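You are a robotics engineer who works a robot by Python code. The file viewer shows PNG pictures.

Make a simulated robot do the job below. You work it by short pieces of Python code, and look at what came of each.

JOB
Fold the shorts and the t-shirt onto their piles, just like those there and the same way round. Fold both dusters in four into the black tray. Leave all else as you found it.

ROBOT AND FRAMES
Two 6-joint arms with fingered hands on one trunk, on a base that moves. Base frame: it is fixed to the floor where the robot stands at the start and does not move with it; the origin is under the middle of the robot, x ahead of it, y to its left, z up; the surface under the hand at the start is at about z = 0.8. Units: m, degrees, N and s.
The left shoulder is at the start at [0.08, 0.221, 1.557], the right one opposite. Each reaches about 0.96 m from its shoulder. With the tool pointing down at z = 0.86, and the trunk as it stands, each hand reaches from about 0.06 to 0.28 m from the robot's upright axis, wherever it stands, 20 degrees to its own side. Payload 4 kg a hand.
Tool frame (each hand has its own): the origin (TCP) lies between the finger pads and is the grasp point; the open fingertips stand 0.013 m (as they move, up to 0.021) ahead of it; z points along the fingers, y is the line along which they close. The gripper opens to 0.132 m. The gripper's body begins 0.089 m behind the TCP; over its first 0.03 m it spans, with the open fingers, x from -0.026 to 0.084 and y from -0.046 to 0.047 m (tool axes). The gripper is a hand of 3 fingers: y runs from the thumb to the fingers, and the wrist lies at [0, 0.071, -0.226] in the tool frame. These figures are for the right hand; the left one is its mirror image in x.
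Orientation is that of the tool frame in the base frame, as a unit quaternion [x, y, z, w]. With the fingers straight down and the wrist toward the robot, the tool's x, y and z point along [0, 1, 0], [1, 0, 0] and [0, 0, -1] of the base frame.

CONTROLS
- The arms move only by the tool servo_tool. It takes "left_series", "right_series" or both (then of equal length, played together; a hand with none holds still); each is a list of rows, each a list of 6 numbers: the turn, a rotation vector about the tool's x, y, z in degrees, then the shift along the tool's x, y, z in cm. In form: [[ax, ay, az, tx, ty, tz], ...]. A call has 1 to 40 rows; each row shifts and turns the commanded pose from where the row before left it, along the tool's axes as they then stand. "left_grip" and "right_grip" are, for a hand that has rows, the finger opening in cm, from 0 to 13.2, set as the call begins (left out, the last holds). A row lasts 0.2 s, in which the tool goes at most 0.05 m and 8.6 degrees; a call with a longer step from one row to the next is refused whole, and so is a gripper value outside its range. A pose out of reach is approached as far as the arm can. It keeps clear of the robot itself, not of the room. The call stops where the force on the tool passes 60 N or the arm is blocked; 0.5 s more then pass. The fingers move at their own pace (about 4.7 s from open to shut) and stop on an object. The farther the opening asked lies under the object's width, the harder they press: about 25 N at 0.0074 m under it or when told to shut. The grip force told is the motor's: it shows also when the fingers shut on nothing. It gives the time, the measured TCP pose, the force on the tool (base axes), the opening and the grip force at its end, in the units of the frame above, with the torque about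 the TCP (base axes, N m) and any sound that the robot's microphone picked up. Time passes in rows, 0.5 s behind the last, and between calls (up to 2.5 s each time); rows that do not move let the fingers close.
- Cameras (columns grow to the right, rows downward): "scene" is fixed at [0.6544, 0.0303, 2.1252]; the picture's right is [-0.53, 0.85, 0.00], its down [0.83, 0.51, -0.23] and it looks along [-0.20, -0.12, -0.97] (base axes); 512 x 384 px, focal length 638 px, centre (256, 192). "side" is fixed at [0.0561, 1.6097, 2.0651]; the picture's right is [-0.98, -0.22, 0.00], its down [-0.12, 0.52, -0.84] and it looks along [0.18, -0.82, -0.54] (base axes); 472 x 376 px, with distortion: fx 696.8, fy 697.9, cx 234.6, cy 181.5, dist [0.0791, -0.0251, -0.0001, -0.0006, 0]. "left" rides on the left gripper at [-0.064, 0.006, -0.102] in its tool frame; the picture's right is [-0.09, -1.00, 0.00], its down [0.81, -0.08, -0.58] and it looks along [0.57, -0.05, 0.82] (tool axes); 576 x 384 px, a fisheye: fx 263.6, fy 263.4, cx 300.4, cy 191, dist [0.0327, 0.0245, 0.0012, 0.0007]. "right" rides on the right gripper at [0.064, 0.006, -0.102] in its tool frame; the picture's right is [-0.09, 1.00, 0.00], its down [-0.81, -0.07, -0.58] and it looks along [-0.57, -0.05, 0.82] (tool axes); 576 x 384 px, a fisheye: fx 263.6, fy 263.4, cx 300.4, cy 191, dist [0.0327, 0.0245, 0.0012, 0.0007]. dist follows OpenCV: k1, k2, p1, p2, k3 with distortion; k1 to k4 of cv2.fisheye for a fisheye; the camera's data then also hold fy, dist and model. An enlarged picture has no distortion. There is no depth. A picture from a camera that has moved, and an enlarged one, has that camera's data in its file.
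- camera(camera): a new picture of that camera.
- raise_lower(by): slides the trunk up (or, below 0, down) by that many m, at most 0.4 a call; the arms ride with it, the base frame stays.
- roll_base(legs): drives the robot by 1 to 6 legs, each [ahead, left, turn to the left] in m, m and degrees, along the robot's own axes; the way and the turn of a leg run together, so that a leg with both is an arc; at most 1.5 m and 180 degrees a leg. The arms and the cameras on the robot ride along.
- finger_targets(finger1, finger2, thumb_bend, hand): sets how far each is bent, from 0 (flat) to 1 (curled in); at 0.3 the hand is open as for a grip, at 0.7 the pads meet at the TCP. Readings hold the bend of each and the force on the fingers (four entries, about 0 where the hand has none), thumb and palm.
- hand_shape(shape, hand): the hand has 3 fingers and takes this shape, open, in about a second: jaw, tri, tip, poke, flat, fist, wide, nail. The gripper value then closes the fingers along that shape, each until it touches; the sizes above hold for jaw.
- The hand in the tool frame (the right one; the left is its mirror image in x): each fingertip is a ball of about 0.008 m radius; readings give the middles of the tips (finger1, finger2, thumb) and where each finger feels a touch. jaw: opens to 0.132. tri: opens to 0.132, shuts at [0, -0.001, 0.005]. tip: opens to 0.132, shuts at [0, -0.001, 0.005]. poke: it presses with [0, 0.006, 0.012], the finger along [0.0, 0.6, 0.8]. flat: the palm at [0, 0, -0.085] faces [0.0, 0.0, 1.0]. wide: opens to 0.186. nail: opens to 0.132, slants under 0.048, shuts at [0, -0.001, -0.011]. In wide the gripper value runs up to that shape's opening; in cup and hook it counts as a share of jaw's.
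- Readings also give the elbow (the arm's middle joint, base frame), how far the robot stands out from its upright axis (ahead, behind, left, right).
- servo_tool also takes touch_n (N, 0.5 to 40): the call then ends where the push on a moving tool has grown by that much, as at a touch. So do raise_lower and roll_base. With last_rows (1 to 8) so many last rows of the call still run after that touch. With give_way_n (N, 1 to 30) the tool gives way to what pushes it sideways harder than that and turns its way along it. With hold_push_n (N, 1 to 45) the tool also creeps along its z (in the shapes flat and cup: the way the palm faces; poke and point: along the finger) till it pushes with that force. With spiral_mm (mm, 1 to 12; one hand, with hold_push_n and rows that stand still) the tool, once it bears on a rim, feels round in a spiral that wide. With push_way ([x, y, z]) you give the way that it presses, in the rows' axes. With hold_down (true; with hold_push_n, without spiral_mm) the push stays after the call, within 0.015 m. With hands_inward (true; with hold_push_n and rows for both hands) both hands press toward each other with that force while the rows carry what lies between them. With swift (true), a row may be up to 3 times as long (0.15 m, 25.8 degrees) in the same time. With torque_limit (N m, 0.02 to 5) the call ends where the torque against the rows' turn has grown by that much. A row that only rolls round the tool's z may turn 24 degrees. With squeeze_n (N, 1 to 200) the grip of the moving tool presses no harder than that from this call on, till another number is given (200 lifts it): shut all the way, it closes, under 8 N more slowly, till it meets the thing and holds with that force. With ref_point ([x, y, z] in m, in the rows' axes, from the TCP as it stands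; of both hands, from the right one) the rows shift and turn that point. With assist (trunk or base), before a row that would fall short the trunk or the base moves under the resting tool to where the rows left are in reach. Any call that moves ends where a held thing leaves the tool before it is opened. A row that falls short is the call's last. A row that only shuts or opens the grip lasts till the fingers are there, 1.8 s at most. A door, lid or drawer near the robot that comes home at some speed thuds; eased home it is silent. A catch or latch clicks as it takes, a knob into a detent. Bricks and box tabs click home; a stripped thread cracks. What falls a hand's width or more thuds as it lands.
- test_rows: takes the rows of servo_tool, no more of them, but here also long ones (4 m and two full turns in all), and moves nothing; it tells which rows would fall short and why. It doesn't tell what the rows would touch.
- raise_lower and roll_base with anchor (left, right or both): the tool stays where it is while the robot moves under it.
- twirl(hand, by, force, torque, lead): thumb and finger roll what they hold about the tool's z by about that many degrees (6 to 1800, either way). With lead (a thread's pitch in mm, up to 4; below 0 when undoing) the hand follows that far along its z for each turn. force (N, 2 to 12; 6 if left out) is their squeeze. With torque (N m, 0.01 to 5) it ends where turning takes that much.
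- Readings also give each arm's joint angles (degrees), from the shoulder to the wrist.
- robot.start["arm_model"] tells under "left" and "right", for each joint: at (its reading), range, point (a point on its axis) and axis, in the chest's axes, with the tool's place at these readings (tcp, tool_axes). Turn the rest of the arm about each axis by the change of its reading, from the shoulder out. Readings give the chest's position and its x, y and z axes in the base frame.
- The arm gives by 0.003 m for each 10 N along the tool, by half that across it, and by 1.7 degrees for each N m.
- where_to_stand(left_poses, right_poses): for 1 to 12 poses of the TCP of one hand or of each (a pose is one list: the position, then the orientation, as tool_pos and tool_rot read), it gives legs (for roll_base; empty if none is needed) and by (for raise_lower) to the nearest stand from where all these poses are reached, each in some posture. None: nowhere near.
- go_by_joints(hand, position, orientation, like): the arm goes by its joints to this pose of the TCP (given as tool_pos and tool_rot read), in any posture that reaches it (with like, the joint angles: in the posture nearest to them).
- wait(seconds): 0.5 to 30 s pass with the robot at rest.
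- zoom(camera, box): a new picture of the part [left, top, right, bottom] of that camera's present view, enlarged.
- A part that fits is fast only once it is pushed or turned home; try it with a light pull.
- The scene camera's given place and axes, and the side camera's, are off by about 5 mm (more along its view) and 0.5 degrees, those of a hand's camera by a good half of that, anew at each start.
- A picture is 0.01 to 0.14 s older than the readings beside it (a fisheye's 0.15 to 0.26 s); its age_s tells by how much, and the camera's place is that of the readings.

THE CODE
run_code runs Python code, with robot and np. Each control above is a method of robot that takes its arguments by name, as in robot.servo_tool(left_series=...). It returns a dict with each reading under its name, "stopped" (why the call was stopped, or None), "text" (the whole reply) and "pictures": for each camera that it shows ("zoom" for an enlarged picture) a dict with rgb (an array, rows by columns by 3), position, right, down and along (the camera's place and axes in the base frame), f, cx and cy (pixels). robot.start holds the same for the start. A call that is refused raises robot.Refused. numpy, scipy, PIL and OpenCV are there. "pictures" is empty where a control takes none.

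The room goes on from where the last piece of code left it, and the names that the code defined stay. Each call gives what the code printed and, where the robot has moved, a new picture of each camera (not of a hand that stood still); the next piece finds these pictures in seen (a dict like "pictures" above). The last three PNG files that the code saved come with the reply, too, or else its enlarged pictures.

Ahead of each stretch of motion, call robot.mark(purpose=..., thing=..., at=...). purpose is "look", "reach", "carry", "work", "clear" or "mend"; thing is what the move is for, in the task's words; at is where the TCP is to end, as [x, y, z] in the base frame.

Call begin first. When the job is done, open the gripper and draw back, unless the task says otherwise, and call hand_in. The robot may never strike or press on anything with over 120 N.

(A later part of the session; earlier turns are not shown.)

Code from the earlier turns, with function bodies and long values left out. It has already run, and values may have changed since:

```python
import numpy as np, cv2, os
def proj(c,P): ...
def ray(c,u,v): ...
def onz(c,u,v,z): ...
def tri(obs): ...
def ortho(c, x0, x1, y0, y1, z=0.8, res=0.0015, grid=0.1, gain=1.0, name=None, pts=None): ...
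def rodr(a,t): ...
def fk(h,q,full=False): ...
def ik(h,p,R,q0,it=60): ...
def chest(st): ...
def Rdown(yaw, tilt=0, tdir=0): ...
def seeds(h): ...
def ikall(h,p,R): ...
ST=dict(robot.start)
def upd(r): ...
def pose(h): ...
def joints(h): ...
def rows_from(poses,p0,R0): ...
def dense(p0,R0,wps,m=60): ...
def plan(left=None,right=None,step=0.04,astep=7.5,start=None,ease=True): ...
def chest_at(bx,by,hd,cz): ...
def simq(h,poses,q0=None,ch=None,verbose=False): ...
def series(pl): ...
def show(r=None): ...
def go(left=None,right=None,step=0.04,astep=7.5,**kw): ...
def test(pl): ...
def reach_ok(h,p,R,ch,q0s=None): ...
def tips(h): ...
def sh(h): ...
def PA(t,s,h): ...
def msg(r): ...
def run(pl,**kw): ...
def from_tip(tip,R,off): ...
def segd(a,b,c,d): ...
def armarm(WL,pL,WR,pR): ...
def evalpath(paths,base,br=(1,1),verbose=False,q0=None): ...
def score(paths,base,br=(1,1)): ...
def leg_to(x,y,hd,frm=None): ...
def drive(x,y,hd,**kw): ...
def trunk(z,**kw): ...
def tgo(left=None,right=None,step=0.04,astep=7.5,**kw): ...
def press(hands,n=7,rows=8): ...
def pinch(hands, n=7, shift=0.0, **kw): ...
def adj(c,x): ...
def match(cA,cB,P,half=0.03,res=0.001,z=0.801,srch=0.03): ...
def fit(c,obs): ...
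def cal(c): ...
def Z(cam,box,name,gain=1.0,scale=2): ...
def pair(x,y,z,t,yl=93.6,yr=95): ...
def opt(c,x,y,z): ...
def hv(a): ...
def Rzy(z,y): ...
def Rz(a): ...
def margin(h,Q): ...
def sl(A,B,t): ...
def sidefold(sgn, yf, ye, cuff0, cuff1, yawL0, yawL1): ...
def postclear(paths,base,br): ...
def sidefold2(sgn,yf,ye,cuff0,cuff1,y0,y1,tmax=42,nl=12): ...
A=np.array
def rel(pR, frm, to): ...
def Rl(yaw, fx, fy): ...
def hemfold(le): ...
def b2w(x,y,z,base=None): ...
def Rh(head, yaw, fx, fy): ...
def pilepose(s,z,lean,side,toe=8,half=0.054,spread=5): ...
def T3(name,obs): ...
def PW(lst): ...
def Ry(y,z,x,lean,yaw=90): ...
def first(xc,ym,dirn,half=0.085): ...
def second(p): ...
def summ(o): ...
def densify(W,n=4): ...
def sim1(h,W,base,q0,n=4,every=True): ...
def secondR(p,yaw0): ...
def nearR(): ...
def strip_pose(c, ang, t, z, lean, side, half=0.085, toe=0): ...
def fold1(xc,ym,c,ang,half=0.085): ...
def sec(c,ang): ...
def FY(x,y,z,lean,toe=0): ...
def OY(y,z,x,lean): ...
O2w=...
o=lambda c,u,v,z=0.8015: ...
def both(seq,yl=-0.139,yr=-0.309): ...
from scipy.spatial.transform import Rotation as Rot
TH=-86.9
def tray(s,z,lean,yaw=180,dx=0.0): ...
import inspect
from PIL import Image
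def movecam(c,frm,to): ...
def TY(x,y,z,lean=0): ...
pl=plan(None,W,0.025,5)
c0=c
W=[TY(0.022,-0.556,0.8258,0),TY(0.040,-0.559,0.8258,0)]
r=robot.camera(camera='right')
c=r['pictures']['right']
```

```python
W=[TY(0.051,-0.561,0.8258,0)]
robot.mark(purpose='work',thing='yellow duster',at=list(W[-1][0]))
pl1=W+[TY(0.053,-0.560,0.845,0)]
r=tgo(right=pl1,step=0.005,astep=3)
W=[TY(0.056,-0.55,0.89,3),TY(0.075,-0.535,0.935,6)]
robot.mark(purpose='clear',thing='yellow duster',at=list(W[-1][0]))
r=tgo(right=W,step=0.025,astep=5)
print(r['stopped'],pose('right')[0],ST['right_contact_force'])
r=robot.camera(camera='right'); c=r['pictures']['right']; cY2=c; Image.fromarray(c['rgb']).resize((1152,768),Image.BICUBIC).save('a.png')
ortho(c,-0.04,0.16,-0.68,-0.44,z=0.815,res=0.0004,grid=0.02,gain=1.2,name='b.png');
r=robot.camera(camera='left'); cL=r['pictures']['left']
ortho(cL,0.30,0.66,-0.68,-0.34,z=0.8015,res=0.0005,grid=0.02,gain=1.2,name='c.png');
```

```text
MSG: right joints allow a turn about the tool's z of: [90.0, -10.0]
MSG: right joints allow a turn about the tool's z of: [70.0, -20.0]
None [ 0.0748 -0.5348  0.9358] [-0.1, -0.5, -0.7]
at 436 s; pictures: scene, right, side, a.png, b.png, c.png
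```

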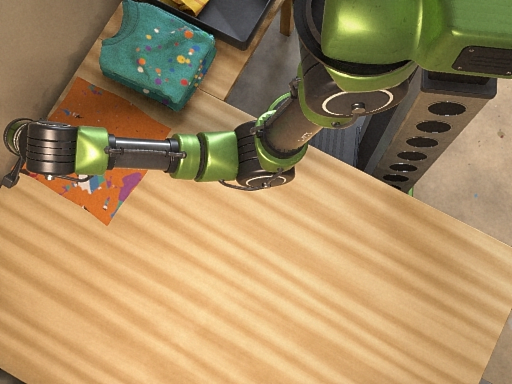

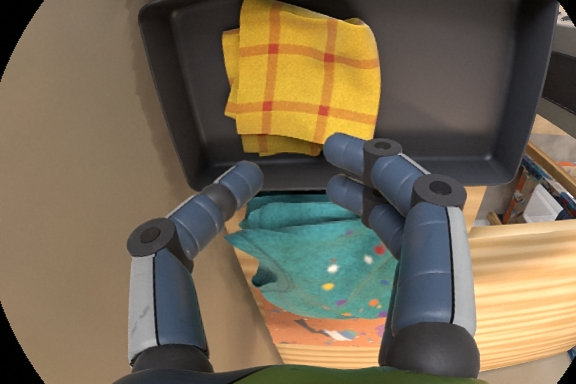

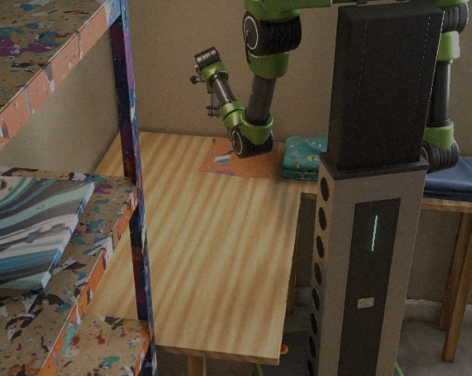

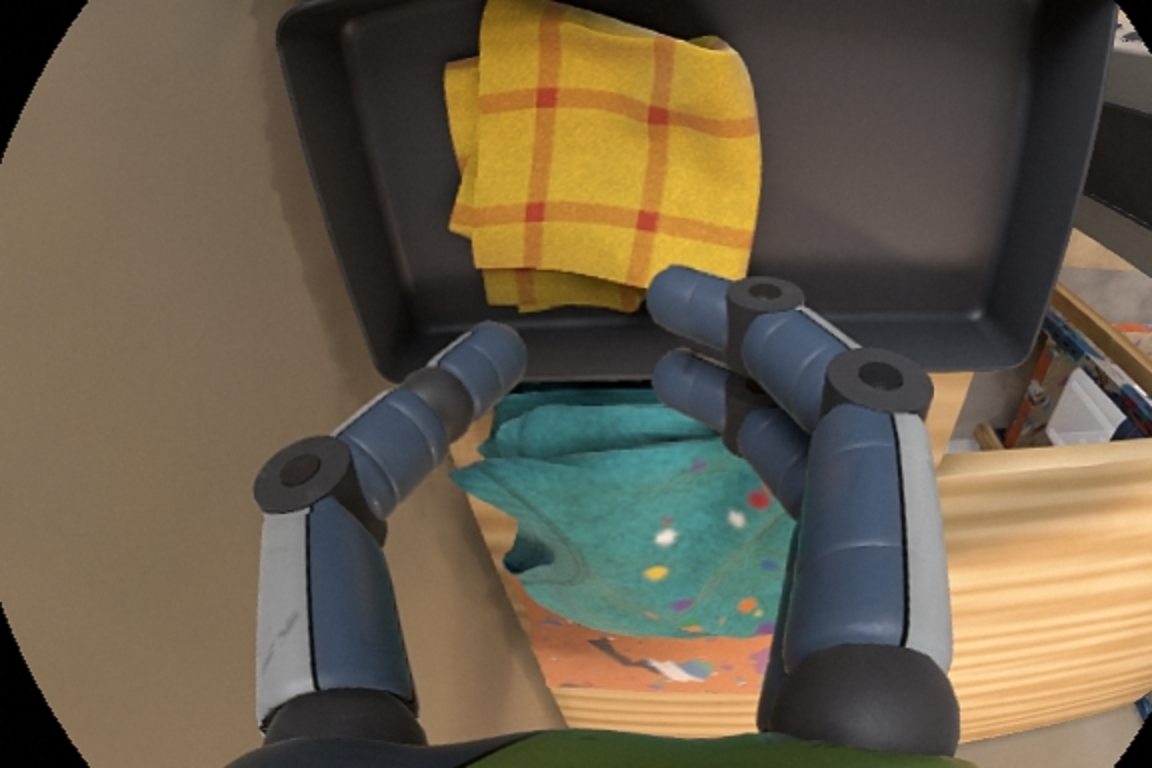

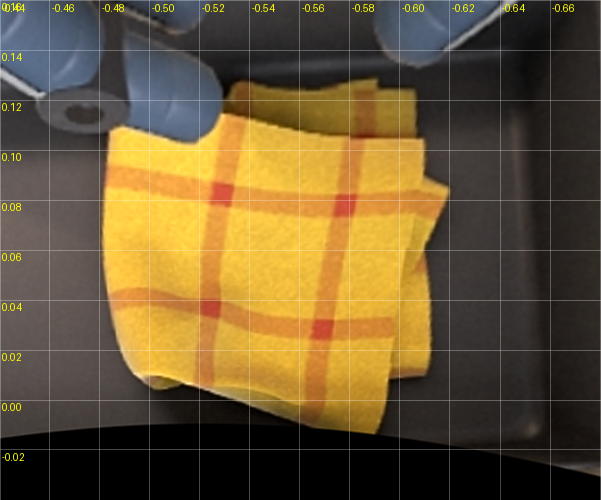

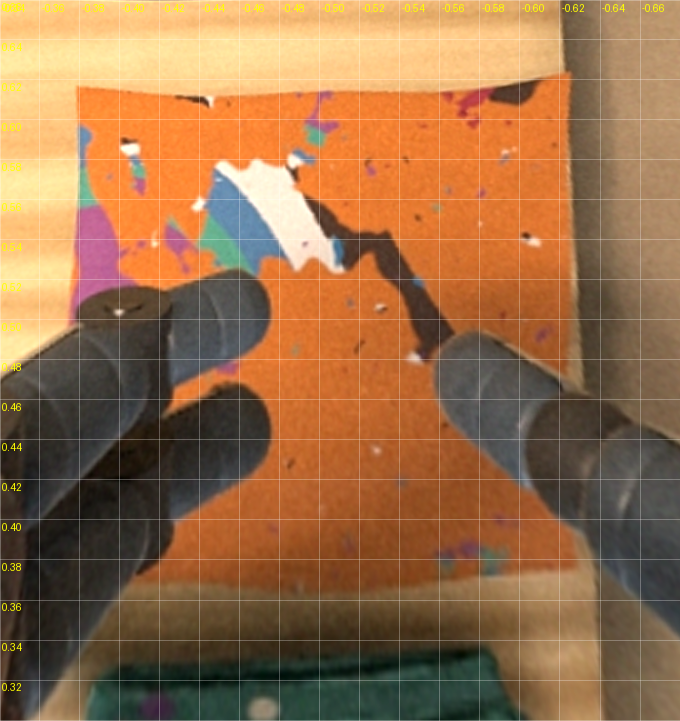

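```python
print('drag'); simq('right',[TY(0.06,-0.56,0.86),TY(0.06,-0.56,0.823),TY(0.052,-0.445,0.823),TY(0.052,-0.445,0.90),TY(0.2,-0.48,0.96,8),OY(-0.507,0.95,0.40,4),OY(-0.507,0.82,0.40,0)],verbose=True)
q1,_,_=simq('right',[TY(0.2,-0.48,0.96,8),OY(-0.507,0.95,0.40,4),OY(-0.507,0.82,0.40,0)])
print('O1'); P=[OY(-0.507,0.82,0.40,0),OY(-0.52,0.90,0.40,0),OY(-0.565,0.96,0.40,8),OY(-0.565,0.915,0.4,16),OY(-0.535,0.885,0.4,24),OY(-0.50,0.855,0.4,34),OY(-0.468,0.826,0.4,38),OY(-0.44,0.83,0.4,25),OY(-0.44,0.90,0.4,20)]
q2,_,_=simq('right',P,q0=q1[-1],verbose=True)
print('O2')
def O2R(x,y,z,ang,lean=0):
    # ang 0: tray orientation, 90: tool y along +X
    R=Rh(-90,180,lean,0)@Rot.from_euler('z',ang,degrees=True).as_matrix(); return (A([x,y,z]),R)
P2=[O2R(0.43,-0.46,0.91,30,10),O2R(0.46,-0.50,0.89,60,5),O2R(0.483,-0.52,0.86,90),O2R(0.483,-0.52,0.82,90),O2R(0.483,-0.52,0.96,90),O2R(0.43,-0.52,1.03,70),O2R(0.3,-0.53,1.04,45,5),O2R(0.15,-0.56,1.04,15,5),tray(0.25,1.0,8),tray(0.255,0.94,10),tray(0.2,0.88,22),tray(0.155,0.84,28)]
q3,E,Wp=simq('right',P2,q0=q2[-1],verbose=True)
print(np.round(P2[3][1],2))
```

```text
drag
[ 0.06 -0.56  0.86] [  -1  -14  112  -16  -61 -154] 0.0 elb [-0.1  -0.18  1.08] wr [ 0.06 -0.49  1.09]
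[ 0.06  -0.56   0.823] [  -1  -14  106  -17  -55 -152] 0.0 elb [-0.1  -0.18  1.08] wr [ 0.06 -0.49  1.05]
[ 0.052 -0.445  0.823] [ -15  -29  117  -27  -56 -135] 0.0 elb [-0.17 -0.11  1.1 ] wr [ 0.05 -0.37  1.05]
[ 0.052 -0.445  0.9  ] [ -14  -30  130  -24  -67 -141] 0.0001 elb [-0.17 -0.11  1.11] wr [ 0.05 -0.37  1.13]
[ 0.2  -0.48  0.96] [ -36   -9  123  -39  -84 -129] 0.0001 elb [-0.09 -0.22  1.07] wr [ 0.19 -0.38  1.17]
[ 0.4   -0.507  0.95 ] [ -43   21   86  -40  -87 -117] 0.0001 elb [ 0.09 -0.29  1.11] wr [ 0.4  -0.42  1.17]
[ 0.4   -0.507  0.82 ] [ -41   23   63  -38  -71 -105] 0.0 elb [ 0.09 -0.3   1.11] wr [ 0.4  -0.44  1.05]
O1
[ 0.4   -0.507  0.82 ] [ -41   23   63  -38  -71 -105] 0.0 elb [ 0.09 -0.3   1.11] wr [ 0.4  -0.44  1.05]
[ 0.4  -0.52  0.9 ] [ -40   22   77  -36  -81 -115] 0.0 elb [ 0.09 -0.3   1.11] wr [ 0.4  -0.45  1.13]
[ 0.4   -0.565  0.96 ] [ -39   24   82  -42  -82 -119] 0.0001 elb [ 0.1  -0.31  1.12] wr [ 0.4  -0.46  1.17]
[ 0.4   -0.565  0.915] [ -42   21   76  -52  -75 -109] 0.0002 elb [ 0.08 -0.3   1.11] wr [ 0.4  -0.43  1.11]
[ 0.4   -0.535  0.885] [-48  18  72 -63 -74 -98] 0.0 elb [ 0.07 -0.27  1.1 ] wr [ 0.4  -0.38  1.06]
[ 0.4   -0.5    0.855] [-55  18  63 -76 -77 -83] 0.0 elb [ 0.08 -0.25  1.1 ] wr [ 0.4  -0.32  1.  ]
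[ 0.4   -0.468  0.826] [-60  20  52 -80 -81 -73] 0.0002 elb [ 0.09 -0.24  1.11] wr [ 0.4  -0.27  0.96]
[ 0.4  -0.44  0.83] [-59  17  65 -66 -80 -84] 0.0 elb [ 0.07 -0.24  1.1 ] wr [ 0.4  -0.28  1.  ]
[ 0.4  -0.44  0.9 ] [-57  15  81 -59 -85 -99] 0.0 elb [ 0.06 -0.25  1.09] wr [ 0.4  -0.3   1.09]
O2
[ 0.43 -0.46  0.91] [ -51   28   67  -49 -102  -79] 0.0 elb [ 0.13 -0.28  1.13] wr [ 0.47 -0.36  1.12]
[ 0.46 -0.5   0.89] [ -45   48   31  -35 -103  -49] 0.0 elb [ 0.22 -0.33  1.22] wr [ 0.52 -0.45  1.11]
[ 0.483 -0.52   0.86 ] [ -40   48   31  -16 -111  -26] 0.0482 elb [ 0.21 -0.36  1.22] wr [ 0.5  -0.5   1.11]
[ 0.483 -0.52   0.82 ] [ -40   45   31  -16 -108  -25] 0.0652 elb [ 0.2  -0.35  1.21] wr [ 0.49 -0.49  1.08]
[ 0.483 -0.52   0.96 ] [ -40   69    2  -16 -106  -24] 0.0129 elb [ 0.26 -0.38  1.34] wr [ 0.54 -0.51  1.19]
[ 0.43 -0.52  1.03] [ -42   78    7 -119 -115  172] 0.7287 elb [ 0.28 -0.38  1.4 ] wr [ 0.58 -0.51  1.33]
[ 0.3  -0.53  1.04] [ -31   33   89  -51 -115  172] 0.459 elb [ 0.12 -0.36  1.15] wr [ 0.38 -0.54  1.3 ]
[ 0.15 -0.56  1.04] [ -18    8  125  -36 -100  172] 0.2714 elb [-0.01 -0.29  1.08] wr [ 0.18 -0.5   1.28]
[ 0.058 -0.611  1.   ] [  1  -5 127 -15 -76 172] 0.1434 elb [-0.07 -0.23  1.07] wr [ 0.06 -0.52  1.22]
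[ 0.058 -0.616  0.94 ] [  1  -9 120 -17 -64 172] 0.1646 elb [-0.08 -0.21  1.07] wr [ 0.06 -0.51  1.16]
[ 0.055 -0.561  0.88 ] [-11 -21 119 -40 -47 172] 0.3009 elb [-0.13 -0.15  1.09] wr [ 0.07 -0.43  1.09]
[ 0.053 -0.516  0.84 ] [-29 -23 114 -62 -54 172] 0.4422 elb [-0.16 -0.16  1.09] wr [ 0.11 -0.36  1.05]
[[-0.  1.  0.]
 [ 1.  0.  0.]
 [ 0.  0. -1.]]
at 436 s; pictures: none, as the robot has not moved
```

```python
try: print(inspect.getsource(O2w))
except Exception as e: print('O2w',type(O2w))
cp,cR=chest(ST); print(cp)
for dz in (0,-0.05,-0.1):
  for (x,y) in ((0.483,-0.52),(0.46,-0.46),(0.45,-0.42),(0.43,-0.33)):
    P2=[O2R(x-0.05,y+0.04,0.91,30,10),O2R(x-0.02,y+0.01,0.89,60,5),O2R(x,y,0.86,90),O2R(x,y,0.82,90),O2R(x,y,0.90,88),O2R(x-0.01,y,0.97,75,5),O2R(x-0.05,y-0.01,1.03,55,10),O2R(0.3,-0.50,1.04,35,10),O2R(0.15,-0.56,1.04,15,10),tray(0.25,1.0,8),tray(0.255,0.94,10),tray(0.2,0.88,22),tray(0.155,0.84,28)]
    q3,E,Wp=simq('right',P2,q0=q2[-1],ch=(cp+A([0,0,dz]),cR))
    print(dz,(x,y),'maxerr',E.max().round(4),'j5',q3[:,4].min().round(),'j3',q3[:,2].min().round(),q3[:,2].max().round(),'j2',q3[:,1].min().round(),q3[:,1].max().round(),'j6',q3[:,5].min().round())
```

```text
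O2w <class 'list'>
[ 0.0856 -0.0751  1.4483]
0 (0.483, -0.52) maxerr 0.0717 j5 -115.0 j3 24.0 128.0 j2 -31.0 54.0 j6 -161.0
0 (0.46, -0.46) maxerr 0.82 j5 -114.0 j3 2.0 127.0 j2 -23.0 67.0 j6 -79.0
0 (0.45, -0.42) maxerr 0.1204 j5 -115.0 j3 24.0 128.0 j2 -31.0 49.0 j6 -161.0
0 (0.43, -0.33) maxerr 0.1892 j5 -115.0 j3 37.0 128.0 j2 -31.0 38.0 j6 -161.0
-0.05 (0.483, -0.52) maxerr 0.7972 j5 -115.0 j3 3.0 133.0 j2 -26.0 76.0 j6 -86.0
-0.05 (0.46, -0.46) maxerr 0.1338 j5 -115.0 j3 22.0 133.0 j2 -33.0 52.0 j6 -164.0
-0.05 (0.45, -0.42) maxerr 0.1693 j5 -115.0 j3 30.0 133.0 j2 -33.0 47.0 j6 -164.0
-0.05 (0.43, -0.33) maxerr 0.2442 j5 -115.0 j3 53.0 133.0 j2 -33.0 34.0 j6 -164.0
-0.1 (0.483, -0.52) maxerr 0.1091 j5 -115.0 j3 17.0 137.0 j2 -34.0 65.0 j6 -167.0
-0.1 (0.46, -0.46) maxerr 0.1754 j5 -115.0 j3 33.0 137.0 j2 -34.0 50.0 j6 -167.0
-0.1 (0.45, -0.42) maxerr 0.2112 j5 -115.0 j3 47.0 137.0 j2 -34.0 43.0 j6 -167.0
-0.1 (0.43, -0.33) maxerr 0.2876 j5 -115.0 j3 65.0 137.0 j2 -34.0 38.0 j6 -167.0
at 436 s; pictures: none, as the robot has not moved
```

```python
for p,R in O2w: print(np.round(p,3),np.round(R[:,1],2),np.round(R[:,2],2))
qL=joints('left'); print(qL)
PL=[OY(-0.507,0.82,0.567,0),OY(-0.52,0.90,0.567,0),OY(-0.565,0.96,0.567,8),OY(-0.565,0.915,0.567,16),OY(-0.535,0.885,0.567,24),OY(-0.50,0.855,0.567,34),OY(-0.468,0.826,0.567,38),OY(-0.44,0.83,0.567,25),OY(-0.44,0.90,0.567,20)]
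qa,_,_=simq('left',PL,verbose=True)
print('O2w'); qb,_,_=simq('left',O2w,q0=qa[-1],verbose=True)
```

```text
[ 0.483 -0.52   0.87 ] [1.   0.   0.06] [ 0.06 -0.16 -0.98]
[ 0.483 -0.52   0.815] [1. 0. 0.] [ 0.  0. -1.]
[ 0.483 -0.52   0.89 ] [ 1.   -0.03  0.08] [ 0.07 -0.2  -0.98]
[ 0.463 -0.52   0.98 ] [ 0.95 -0.19  0.25] [ 0.13 -0.48 -0.87]
[ 0.25 -0.53  1.03] [ 0.57 -0.57  0.59] [ 0.02 -0.71 -0.71]
[ 0.067 -0.61   0.99 ] [ 0.04 -0.72  0.69] [ 0.04 -0.69 -0.72]
[ 0.068 -0.625  0.92 ] [ 0.05 -0.79  0.62] [ 0.04 -0.61 -0.79]
[ 0.065 -0.57   0.865] [ 0.05 -0.79  0.62] [ 0.04 -0.61 -0.79]
[ 0.062 -0.525  0.83 ] [ 0.05 -0.74  0.67] [ 0.04 -0.67 -0.74]
[ 0.06  -0.495  0.83 ] [ 0.05 -0.88  0.47] [ 0.03 -0.47 -0.88]
[ 0.06  -0.495  0.9  ] [ 0.05 -0.83  0.56] [ 0.03 -0.56 -0.83]
[ 11.7  10.5 106.5  25.5 -77.6 147.7]
[ 0.567 -0.507  0.82 ] [  7  12  78  23 -57 142] 0.0 elb [ 0.39 -0.14  1.08] wr [ 0.57 -0.44  1.05]
[ 0.567 -0.52   0.9  ] [  6  14  89  20 -68 148] 0.0002 elb [ 0.39 -0.15  1.09] wr [ 0.57 -0.45  1.13]
[ 0.567 -0.565  0.96 ] [  5  17  93  23 -67 150] 0.0 elb [ 0.4  -0.17  1.1 ] wr [ 0.57 -0.46  1.17]
[ 0.567 -0.565  0.915] [  7  12  90  32 -54 141] 0.0 elb [ 0.39 -0.14  1.08] wr [ 0.57 -0.43  1.11]
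[ 0.567 -0.535  0.885] [ 11   5  91  46 -46 127] 0.0 elb [ 0.37 -0.1   1.07] wr [ 0.57 -0.38  1.06]
[ 0.567 -0.5    0.855] [ 17  -2  88  70 -42 101] 0.0 elb [ 0.34 -0.06  1.07] wr [ 0.57 -0.32  1.  ]
[ 0.567 -0.468  0.826] [ 21  -5  84  84 -45  85] 0.0001 elb [ 0.33 -0.05  1.07] wr [ 0.57 -0.27  0.96]
[ 0.567 -0.44   0.83 ] [ 20  -6  93  59 -48 108] 0.0 elb [ 0.33 -0.04  1.07] wr [ 0.57 -0.28  1.  ]
[ 0.567 -0.44   0.9  ] [ 18  -5 106  44 -58 127] 0.0 elb [ 0.33 -0.05  1.07] wr [ 0.57 -0.3   1.09]
O2w
[ 0.483 -0.52   0.87 ] [   1   17   81   37 -104   68] 0.0 elb [ 0.39 -0.17  1.09] wr [ 0.54 -0.48  1.1 ]
[ 0.483 -0.52   0.815] [   1   25   59   36 -101   66] 0.0 elb [ 0.41 -0.22  1.12] wr [ 0.55 -0.52  1.04]
[ 0.483 -0.52   0.89 ] [   1   16   85   37 -106   67] 0.0 elb [ 0.39 -0.17  1.09] wr [ 0.54 -0.48  1.12]
[ 0.463 -0.52   0.98 ] [  -1    9  108   36 -110   56] 0.0 elb [ 0.37 -0.13  1.08] wr [ 0.5  -0.42  1.19]
[ 0.25 -0.53  1.03] [ -32    4  120   19 -110   42] 0.0001 elb [ 0.32 -0.11  1.07] wr [ 0.28 -0.41  1.23]
[ 0.067 -0.61   0.99 ] [ -55   26   83   -3 -106   33] 0.0002 elb [ 0.23 -0.21  1.12] wr [ 0.06 -0.5   1.2 ]
[ 0.068 -0.625  0.92 ] [-53  30  66   0 -98  32] 0.0 elb [ 0.23 -0.24  1.14] wr [ 0.06 -0.54  1.14]
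[ 0.065 -0.57   0.865] [-56  22  70   0 -94  35] 0.0001 elb [ 0.24 -0.19  1.11] wr [ 0.06 -0.49  1.09]
[ 0.062 -0.525  0.83 ] [-60  14  74  -2 -87  39] 0.0001 elb [ 0.25 -0.15  1.09] wr [ 0.06 -0.43  1.05]
[ 0.06  -0.495  0.83 ] [ -58   17   73    7 -100   38] 0.0002 elb [ 0.25 -0.17  1.1 ] wr [ 0.06 -0.45  1.06]
[ 0.06  -0.495  0.9  ] [ -60   14   88    3 -107   40] 0.0002 elb [ 0.25 -0.15  1.09] wr [ 0.06 -0.43  1.13]
at 436 s; pictures: none, as the robot has not moved
```

```python
W=[TY(0.066,-0.548,0.89,2),TY(0.062,-0.553,0.831,0)]
robot.mark(purpose='reach',thing='yellow duster',at=[0.062,-0.553,0.823])
r=tgo(right=W,step=0.025,astep=5)
r=upd(robot.servo_tool(right_series=[[0,0,0,0,0,0.15]]*8,touch_n=3))
print(r['stopped'],pose('right')[0],ST['right_contact_force'])
r=robot.camera(camera='right'); c0=r['pictures']['right']
robot.mark(purpose='carry',thing='yellow duster',at=[0.054,-0.443,0.823])
# tool y is along the tray toward the robot, tool x is -X
r=upd(robot.servo_tool(right_series=[[0,0,0,0.01,0.6,0]]*6,hold_push_n=3))
print(r['stopped'],pose('right')[0],ST['right_contact_force'])
r=robot.camera(camera='right'); c=r['pictures']['right']; Image.fromarray(c['rgb']).resize((1152,768),Image.BICUBIC).save('a.png')
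ortho(c0,-0.04,0.16,-0.68,-0.34,z=0.812,res=0.0004,grid=0.02,gain=1.2,name='b.png');
ortho(c,-0.04,0.16,-0.68,-0.34,z=0.812,res=0.0004,grid=0.02,gain=1.2,name='c.png');
```

```text
MSG: right joints allow a turn about the tool's z of: [90.0, -10.0]
stopped in row 8 (right hand): the force on the tool changed by as much as was asked; the commanded pose now lies on the row's line, as far along as the tool got [ 0.063  -0.5546  0.8234] [0.3, -0.1, 0.4]
None [ 0.0598 -0.5184  0.8214] [-0.2, -0.6, 2.0]
at 443 s; pictures: scene, right, side, a.png, b.png, c.png
```

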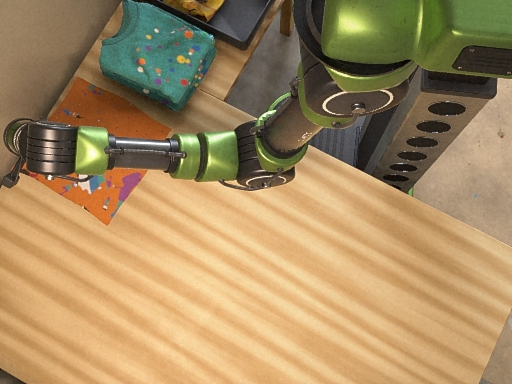

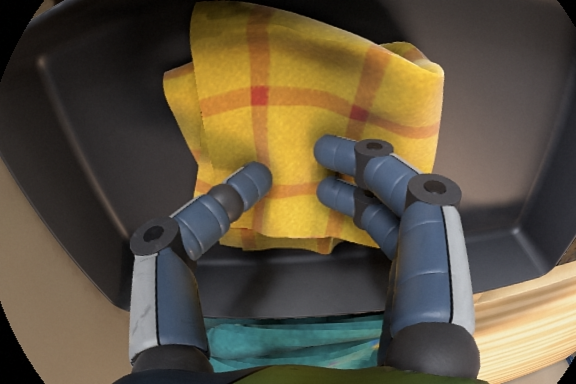

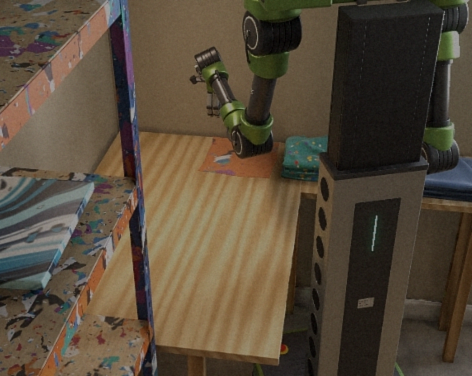

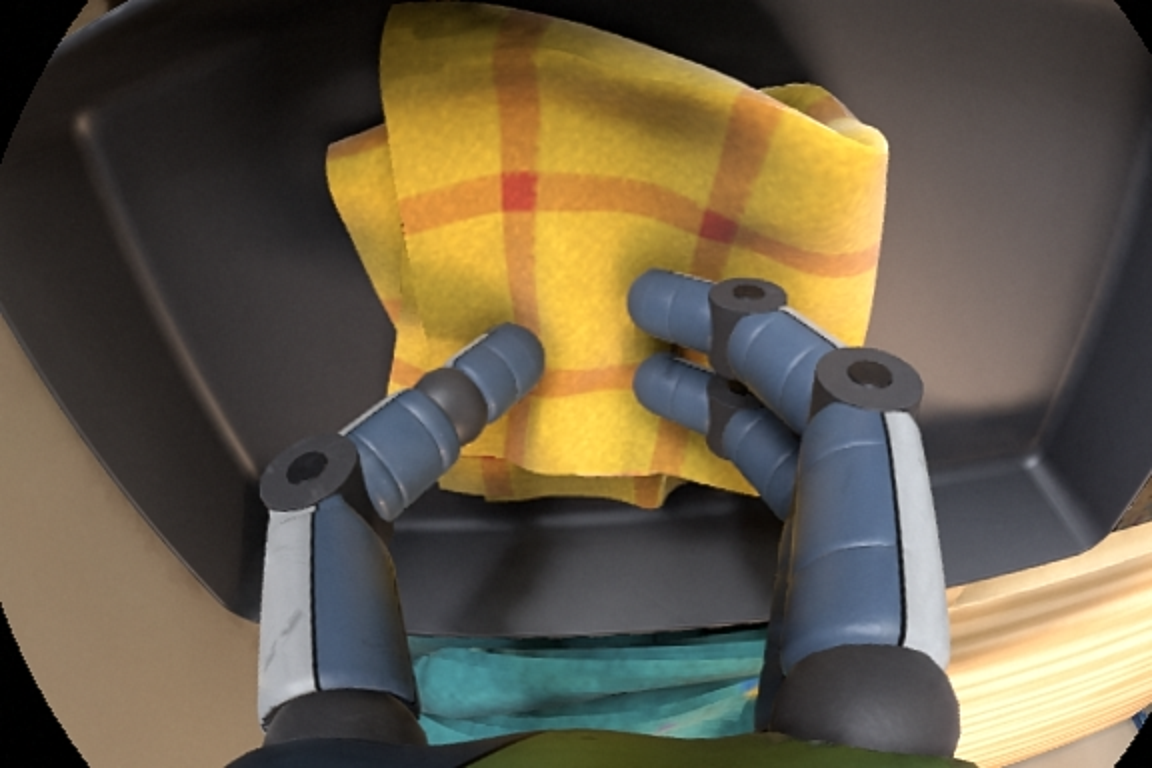

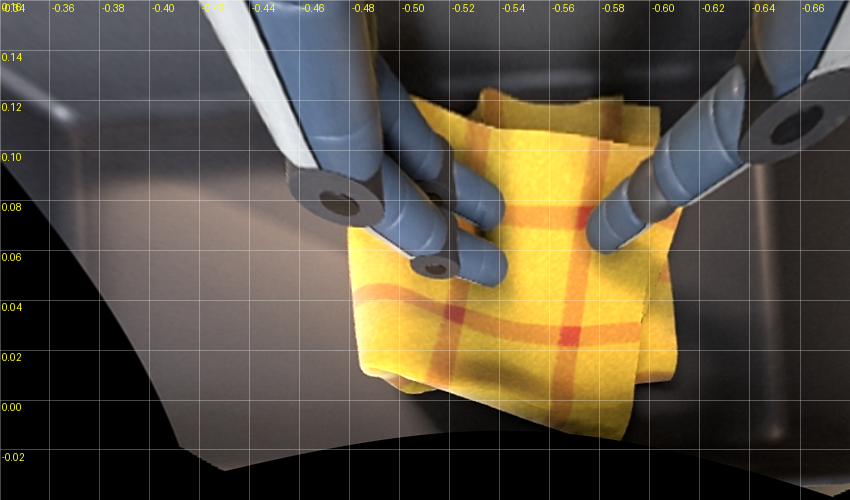

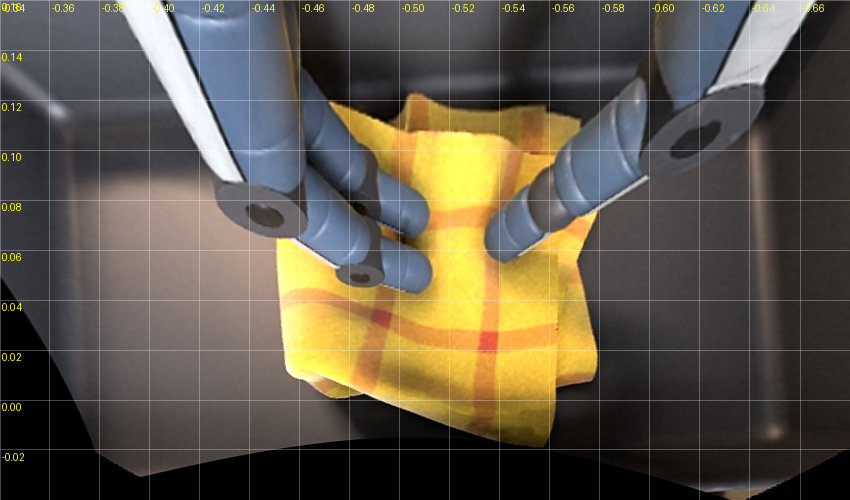

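```python
r=upd(robot.servo_tool(right_series=[[0,0,0,0.005,0.78,0]]*10,hold_push_n=2.5))
print(r['stopped'],pose('right')[0],ST['right_contact_force'],ST['right_gripper_width'])
p=pose('right')[0]
W=[TY(p[0],p[1],0.85,0),TY(p[0]+0.005,p[1]-0.005,0.90,2),TY(0.075,-0.455,0.94,6)]
robot.mark(purpose='clear',thing='yellow duster',at=list(W[-1][0]))
r=tgo(right=W,step=0.02,astep=5)
print(r['stopped'],pose('right')[0],ST['right_contact_force'],ST['right_gripper_width'])
r=robot.camera(camera='right'); c=r['pictures']['right']; cY3=c; Image.fromarray(c['rgb']).resize((1152,768),Image.BICUBIC).save('a.png')
ortho(c,-0.06,0.16,-0.68,-0.32,z=0.815,res=0.0004,grid=0.02,gain=1.2,name='c.png');
```

```text
None [ 0.055  -0.4407  0.8218] [0.6, -1.5, 3.1] 0.0249
MSG: right joints allow a turn about the tool's z of: [60.0, -30.0]
None [ 0.0747 -0.4548  0.9385] [-0.1, 0.0, -0.8] 0.0322
at 448 s; pictures: scene, right, side, a.png, c.png
```

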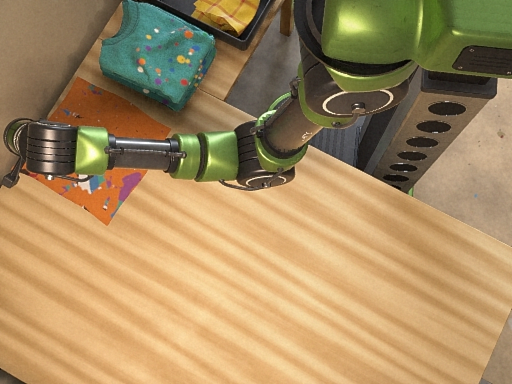

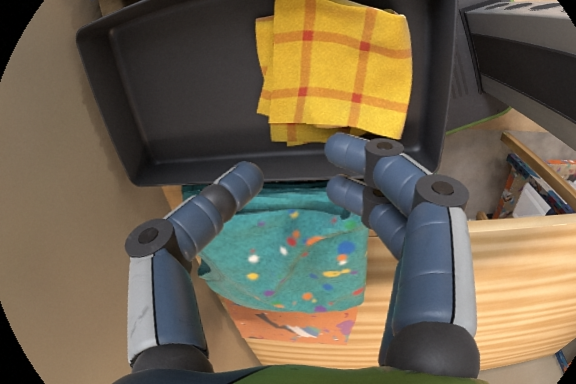

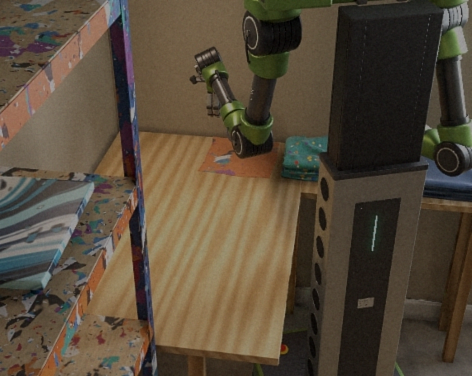

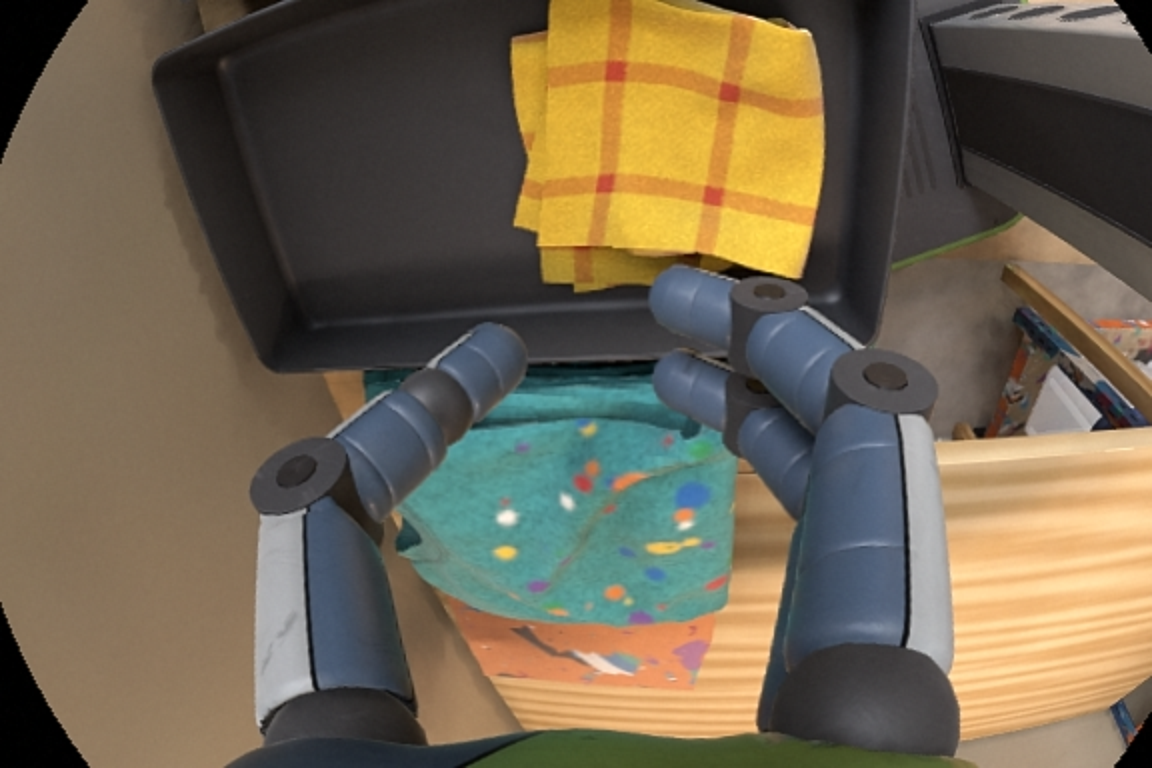

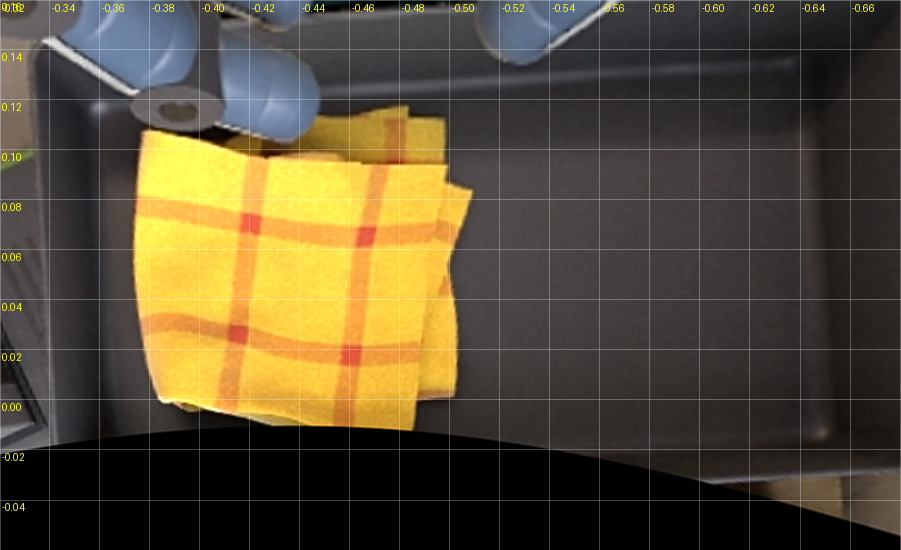

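```python
def DR(C,hd,s,z,lean,off): return (A([C[0],C[1],z])+hv(hd)*s+hv(hd+90)*off,Rh(hd,180,lean,0))
def RR(p,hd,ang,lean=0): return (A(p,float),Rh(hd,180,lean,0)@Rot.from_euler('z',ang,degrees=True).as_matrix())
half=0.094
def O1path(C,hd,off):
    C0=(0.487,-0.504)
    P=[DR(C0,-90,0,0.85,0,off),DR(C0,-90,0,0.815,0,off),DR(C0,-90,0,0.88,0,off),DR(C0,-90,-0.005,0.955,3,off)]
    P+=[DR(C,hd,0.055,0.96,8,off),DR(C,hd,0.05,0.918,14,off),DR(C,hd,0.02,0.887,24,off),DR(C,hd,-0.015,0.856,33,off),DR(C,hd,-0.048,0.827,38,off),DR(C,hd,-0.08,0.826,25,off),DR(C,hd,-0.085,0.90,20,off)]
    return P
qR0=simq('right',[TY(0.2,-0.48,0.96,8),OY(-0.507,0.95,0.40,4)])[0][-1]
for th in (25,35,45):
  for C in ((0.47,-0.42),(0.46,-0.36),(0.44,-0.30)):
    hd=-90+th
    qr,Er,Wr=simq('right',O1path(C,hd,-half),q0=qR0); ql,El,Wl=simq('left',O1path(C,hd,half))
    x,y=C
    P2=[RR([x-0.03,y,0.89],hd,50,8),RR([x,y,0.86],hd,90),RR([x,y,0.815],hd,90),RR([x,y,0.90],hd,88,3),RR([x-0.01,y-0.01,0.96],hd,70,8),RR([x-0.04,y-0.03,1.02],-90,th*0+90-th-35,12),O2R(0.3,-0.50,1.04,10,12),O2R(0.15,-0.56,1.04,0,10),tray(0.25,1.0,8)]
    q3,E3,_=simq('right',P2,q0=qr[-1])
    print(th,C,'R',Er.max().round(3),'j5',qr[:,4].min().round(),'j6',qr[:,5].min().round(),qr[:,5].max().round(),'| L',El.max().round(3),'j5',ql[:,4].min().round(),ql[:,4].max().round(),'j6',ql[:,5].min().round(),ql[:,5].max().round(),'j2',ql[:,1].min().round(),'| O2',E3.round(3).max(),'j5',q3[:,4].round(),'j3',q3[:,2].min().round())
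```

```text
25 (0.47, -0.42) R 0.0 j5 -89.0 j6 -139.0 -82.0 | L 0.0 j5 -75.0 -19.0 j6 74.0 170.0 j2 -31.0 | O2 0.025 j5 [ -98. -100. -100. -113. -114. -113. -101.  -88.  -75.] j3 16.0
25 (0.46, -0.36) R 0.0 j5 -89.0 j6 -134.0 -81.0 | L 0.0 j5 -75.0 -28.0 j6 72.0 165.0 j2 -38.0 | O2 0.033 j5 [-104. -112.  -98. -115. -115. -115. -101.  -88.  -75.] j3 17.0
25 (0.44, -0.3) R 0.0 j5 -89.0 j6 -130.0 -79.0 | L 0.0 j5 -75.0 -39.0 j6 70.0 160.0 j2 -45.0 | O2 0.074 j5 [-110. -115. -109. -115. -115. -115. -101.  -88.  -75.] j3 38.0
35 (0.47, -0.42) R 0.0 j5 -89.0 j6 -149.0 -84.0 | L 0.088 j5 -75.0 7.0 j6 139.0 172.0 j2 -34.0 | O2 0.016 j5 [ -92. -102.  -98. -110. -109. -107. -101.  -88.  -75.] j3 29.0
35 (0.46, -0.36) R 0.0 j5 -89.0 j6 -144.0 -83.0 | L 0.022 j5 -75.0 -9.0 j6 45.0 172.0 j2 -44.0 | O2 0.007 j5 [ -98. -110.  -96. -115. -115. -113. -101.  -88.  -75.] j3 20.0
35 (0.44, -0.3) R 0.0 j5 -89.0 j6 -139.0 -81.0 | L 0.0 j5 -75.0 -25.0 j6 64.0 170.0 j2 -52.0 | O2 0.047 j5 [-104. -115. -108. -115. -115. -115. -101.  -88.  -75.] j3 41.0
45 (0.47, -0.42) R 0.0 j5 -89.0 j6 -161.0 -86.0 | L 0.525 j5 -75.0 -38.0 j6 139.0 172.0 j2 -32.0 | O2 0.726 j5 [ -86. -100.  -81. -114.  -87.  -99. -101.  -90.  -76.] j3 2.0
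45 (0.46, -0.36) R 0.0 j5 -89.0 j6 -155.0 -85.0 | L 0.554 j5 -75.0 -31.0 j6 139.0 172.0 j2 -42.0 | O2 0.0 j5 [ -91. -107.  -97. -112. -109. -107. -101.  -88.  -75.] j3 31.0
45 (0.44, -0.3) R 0.0 j5 -89.0 j6 -150.0 -83.0 | L 0.103 j5 -75.0 28.0 j6 48.0 172.0 j2 -56.0 | O2 0.019 j5 [ -97. -113. -105. -115. -115. -113. -101.  -88.  -75.] j3 45.0
at 448 s; pictures: none, as the robot has not moved
```

```python
x,y=0.487,-0.52
PLn=[O2R(x,y,0.88,-90),O2R(x,y,0.815,-90),O2R(x,y,0.90,-90),O2R(x-0.01,y,0.97,-80),O2R(x-0.05,y-0.005,1.03,-65,3),O2R(0.3,-0.54,1.04,-40,8),O2R(0.15,-0.58,1.04,-15,12),tray(0.255,1.0,12),tray(0.265,0.94,14),tray(0.21,0.88,22),tray(0.165,0.84,28),tray(0.15,0.83,10,dx=-0.04),tray(0.15,0.83,10,dx=0.04)]
q,E,Wp=simq('left',PLn,q0=[10,0,100,0,-60,-110],verbose=True)
print()
def leanto(P,deg,src):
    p,R=P; d=A([p[0]-src[0],p[1]-src[1],0.]); d/=np.linalg.norm(d); ax=np.cross(d,[0,0,1.])
    return (p,Rot.from_rotvec(ax*np.radians(deg)).as_matrix()@R)
shR=(-0.092,-0.226)
for th,C in ((25,(0.465,-0.32)),(30,(0.465,-0.32)),(25,(0.45,-0.29))):
    hd=-90+th; x,y=C
    qr,Er,Wr=simq('right',O1path(C,hd,-half),q0=qR0); ql,El,Wl=simq('left',O1path(C,hd,half))
    P2=[leanto(RR([x-0.03,y,0.89],hd,50),15,shR),leanto(RR([x,y,0.85],hd,90),6,shR),RR([x,y,0.815],hd,90),leanto(RR([x,y,0.88],hd,90),10,shR),leanto(RR([x-0.01,y-0.01,0.96],hd,70),18,shR),leanto(RR([x-0.05,y-0.05,1.02],hd,35),20,shR),O2R(0.3,-0.50,1.04,10,12),O2R(0.15,-0.56,1.04,0,10),tray(0.25,1.0,8)]
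    q3,E3,_=simq('right',P2,q0=qr[-1])
    print(th,C,'R',Er.max().round(3),'| L',El.max().round(3),'j5',ql[:,4].max().round(),'j6',ql[:,5].max().round(),'j2',ql[:,1].round(),'| O2',E3.round(3),'j5',q3[:,4].round(),'j3',q3[:,2].min().round())
```

```text
[ 0.487 -0.52   0.88 ] [ -14   16   82  -40  -90 -103] 0.0 elb [ 0.35 -0.18  1.09] wr [ 0.42 -0.52  1.11]
[ 0.487 -0.52   0.815] [-14  17  71 -41 -81 -96] 0.0001 elb [ 0.36 -0.19  1.1 ] wr [ 0.42 -0.52  1.04]
[ 0.487 -0.52   0.9  ] [ -14   16   85  -40  -92 -105] 0.0 elb [ 0.35 -0.18  1.09] wr [ 0.42 -0.52  1.13]
[ 0.477 -0.52   0.97 ] [ -15   17   97  -38  -96 -120] 0.0001 elb [ 0.35 -0.18  1.09] wr [ 0.41 -0.51  1.2 ]
[ 0.437 -0.525  1.03 ] [ -19   16  109  -34  -97 -132] 0.0001 elb [ 0.34 -0.18  1.09] wr [ 0.37 -0.48  1.25]
[ 0.3  -0.54  1.04] [ -35   13  113  -32  -89 -138] 0.0 elb [ 0.31 -0.16  1.09] wr [ 0.25 -0.46  1.26]
[ 0.15 -0.58  1.04] [ -50   19  103  -30  -78 -144] 0.0 elb [ 0.26 -0.18  1.1 ] wr [ 0.13 -0.47  1.25]
[ 0.058 -0.616  1.   ] [ -56   26   83  -30  -66 -145] 0.0 elb [ 0.23 -0.21  1.13] wr [ 0.05 -0.5   1.21]
[ 0.059 -0.626  0.94 ] [ -56   25   74  -34  -56 -138] 0.0001 elb [ 0.23 -0.21  1.12] wr [ 0.05 -0.5   1.14]
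[ 0.056 -0.571  0.88 ] [ -61   14   77  -50  -48 -121] 0.0 elb [ 0.25 -0.15  1.09] wr [ 0.05 -0.42  1.06]
[ 0.053 -0.526  0.84 ] [ -67    8   76  -66  -47 -104] 0.0 elb [ 0.27 -0.11  1.08] wr [ 0.04 -0.36  1.01]
[ 0.013 -0.513  0.83 ] [ -66   17   70  -42  -55 -120] 0.0 elb [ 0.23 -0.15  1.1 ] wr [ 0.01 -0.4   1.04]
[ 0.093 -0.509  0.83 ] [ -59    8   82  -37  -52 -130] 0.0002 elb [ 0.28 -0.12  1.08] wr [ 0.09 -0.4   1.04]

25 (0.465, -0.32) R 0.0 | L 0.0 j5 -40.0 j6 159.0 j2 [ 13.  13.  13.  13. -13. -19. -28. -34. -35. -38. -40.] | O2 [0.    0.    0.004 0.006 0.003 0.    0.    0.    0.   ] j5 [-100. -112.  -99. -115. -115.  -99. -101.  -88.  -75.] j3 17.0
30 (0.465, -0.32) R 0.0 | L 0.0 j5 -32.0 j6 164.0 j2 [ 13.  13.  13.  13. -14. -20. -30. -36. -38. -41. -44.] | O2 [0.    0.    0.001 0.    0.    0.    0.    0.    0.   ] j5 [ -97. -110.  -96. -114. -113.  -96. -101.  -88.  -75.] j3 12.0
25 (0.45, -0.29) R 0.0 | L 0.0 j5 -42.0 j6 157.0 j2 [ 13.  13.  13.  13. -18. -24. -33. -37. -38. -40. -43.] | O2 [0.    0.001 0.    0.025 0.021 0.    0.    0.    0.   ] j5 [-103. -115. -107. -115. -115. -102. -101.  -88.  -75.] j3 31.0
at 448 s; pictures: none, as the robot has not moved
```

```python
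WR=[TY(0.2,-0.478,0.95,6),OY(-0.498,0.945,0.35,4),OY(-0.504,0.915,0.39,1),OY(-0.504,0.875,0.393,0)]
WL=[OY(-0.494,0.965,0.574,4),OY(-0.499,0.935,0.577,3),OY(-0.503,0.905,0.579,1),OY(-0.504,0.875,0.580,0)]
robot.mark(purpose='reach',thing='orange duster',at=[0.393,-0.504,0.815])
r=tgo(left=WL,right=WR,step=0.035,astep=6,left_grip=3.0,right_grip=3.0)
print(r['stopped'],pose('right')[0],pose('left')[0],ST['right_contact_force'],ST['left_contact_force'],ST['right_gripper_width'],ST['left_gripper_width'])
cR_=robot.camera(camera='right')['pictures']['right']; cL_=robot.camera(camera='left')['pictures']['left']
ortho(cL_,0.32,0.66,-0.67,-0.34,z=0.8015,res=0.0005,grid=0.02,gain=1.2,name='a.png');
ortho(cR_,0.32,0.66,-0.67,-0.34,z=0.8015,res=0.0005,grid=0.02,gain=1.2,name='b.png');
```

```text
MSG: left joints allow a turn about the tool's z of: [100.0, -20.0] | right joints allow a turn about the tool's z of: [290.0, -50.0]
None [ 0.3935 -0.5033  0.875 ] [ 0.5778 -0.5038  0.8765] [0.4, 0.0, -0.4] [1.0, 0.4, 0.0] 0.0322 0.03
at 452 s; pictures: scene, right, left, side, a.png, b.png
```

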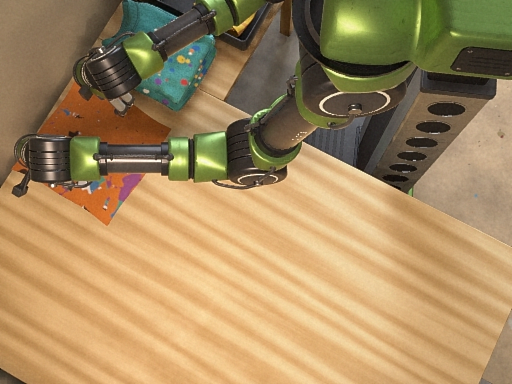

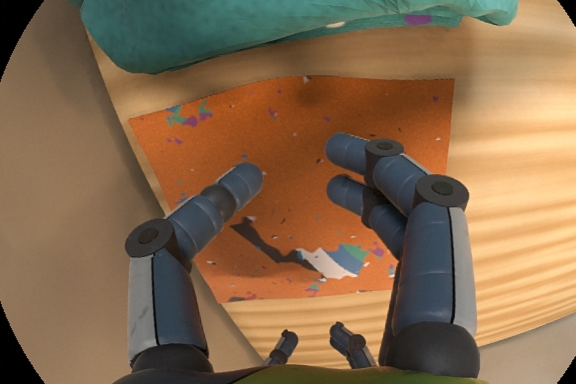

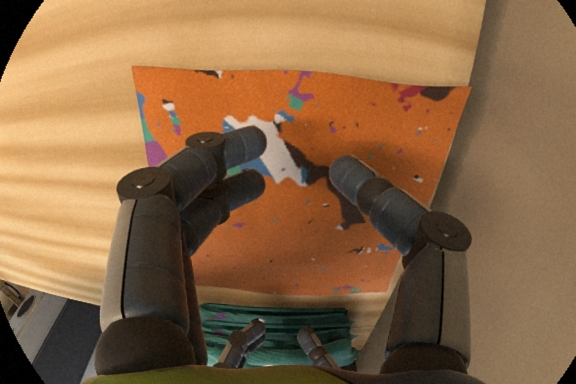

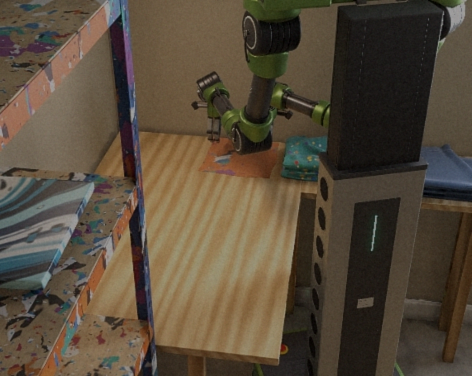

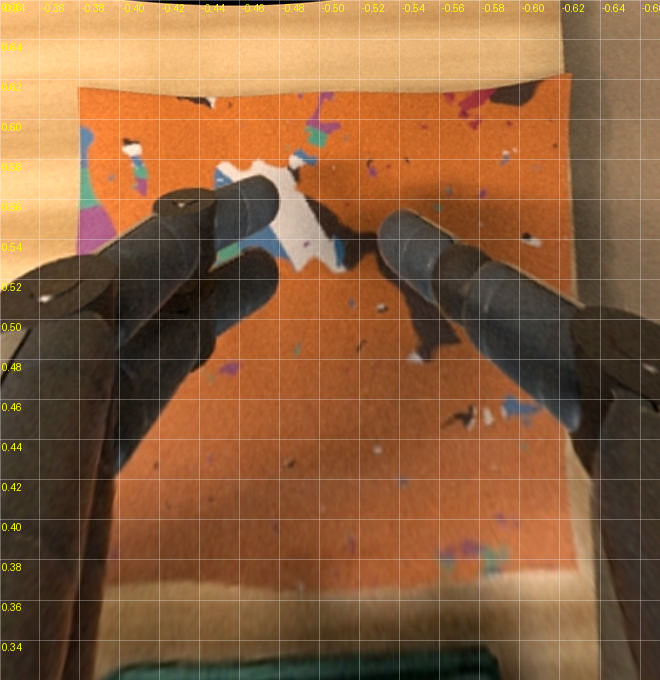

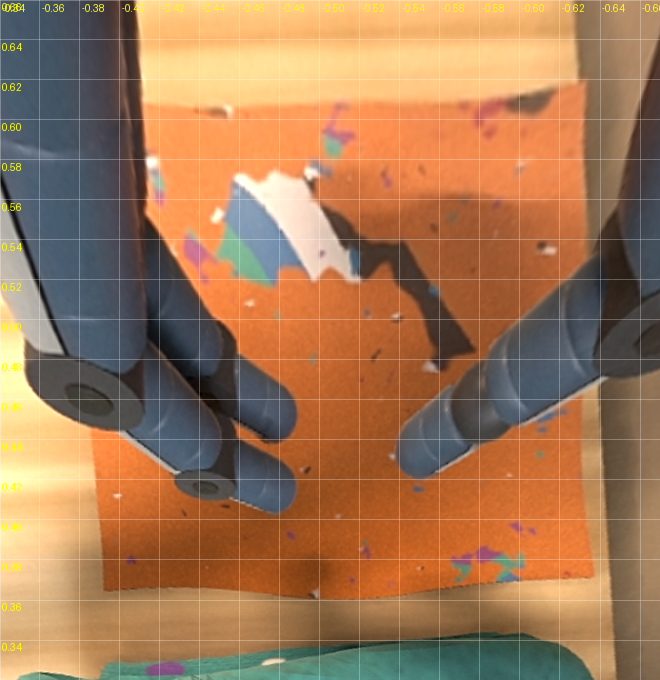

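```python
robot.mark(purpose='reach',thing='orange duster',at=[0.394,-0.510,0.815])
r=tgo(left=[OY(-0.505,0.825,0.582,0)],right=[OY(-0.510,0.825,0.394,0)],step=0.02)
r=press(['left','right'],7); print(r['stopped'],pose('right')[0],pose('left')[0],ST['right_contact_force'],ST['left_contact_force'])
robot.mark(purpose='work',thing='orange duster',at=[0.394,-0.510,0.815])
r=pinch(['left','right'],7,0.0); print(r['stopped'],pose('right')[0],pose('left')[0],ST['right_contact_force'],ST['left_contact_force'],ST['right_gripper_width'],ST['left_gripper_width'],ST['right_grasp_force'],ST['left_grasp_force'])
for cam,n in (('left','a.png'),('right','b.png')):
    c=robot.camera(camera=cam)['pictures'][cam]; Image.fromarray(c['rgb']).resize((1152,768),Image.BICUBIC).save(n)
```

```text
MSG: left joints allow a turn about the tool's z of: [130.0, -20.0] | right joints allow a turn about the tool's z of: [60.0, -50.0]
None [ 0.3952 -0.5101  0.8147] [ 0.582  -0.505   0.8151] [-0.2, -0.6, 6.8] [0.8, 2.2, 8.8]
None [ 0.3957 -0.5102  0.8153] [ 0.5819 -0.5052  0.8159] [2.1, -0.2, 6.3] [-1.1, 0.1, 7.8] 0.0 0.0 25.1 25.0
at 460 s; pictures: scene, right, left, side, a.png, b.png
```

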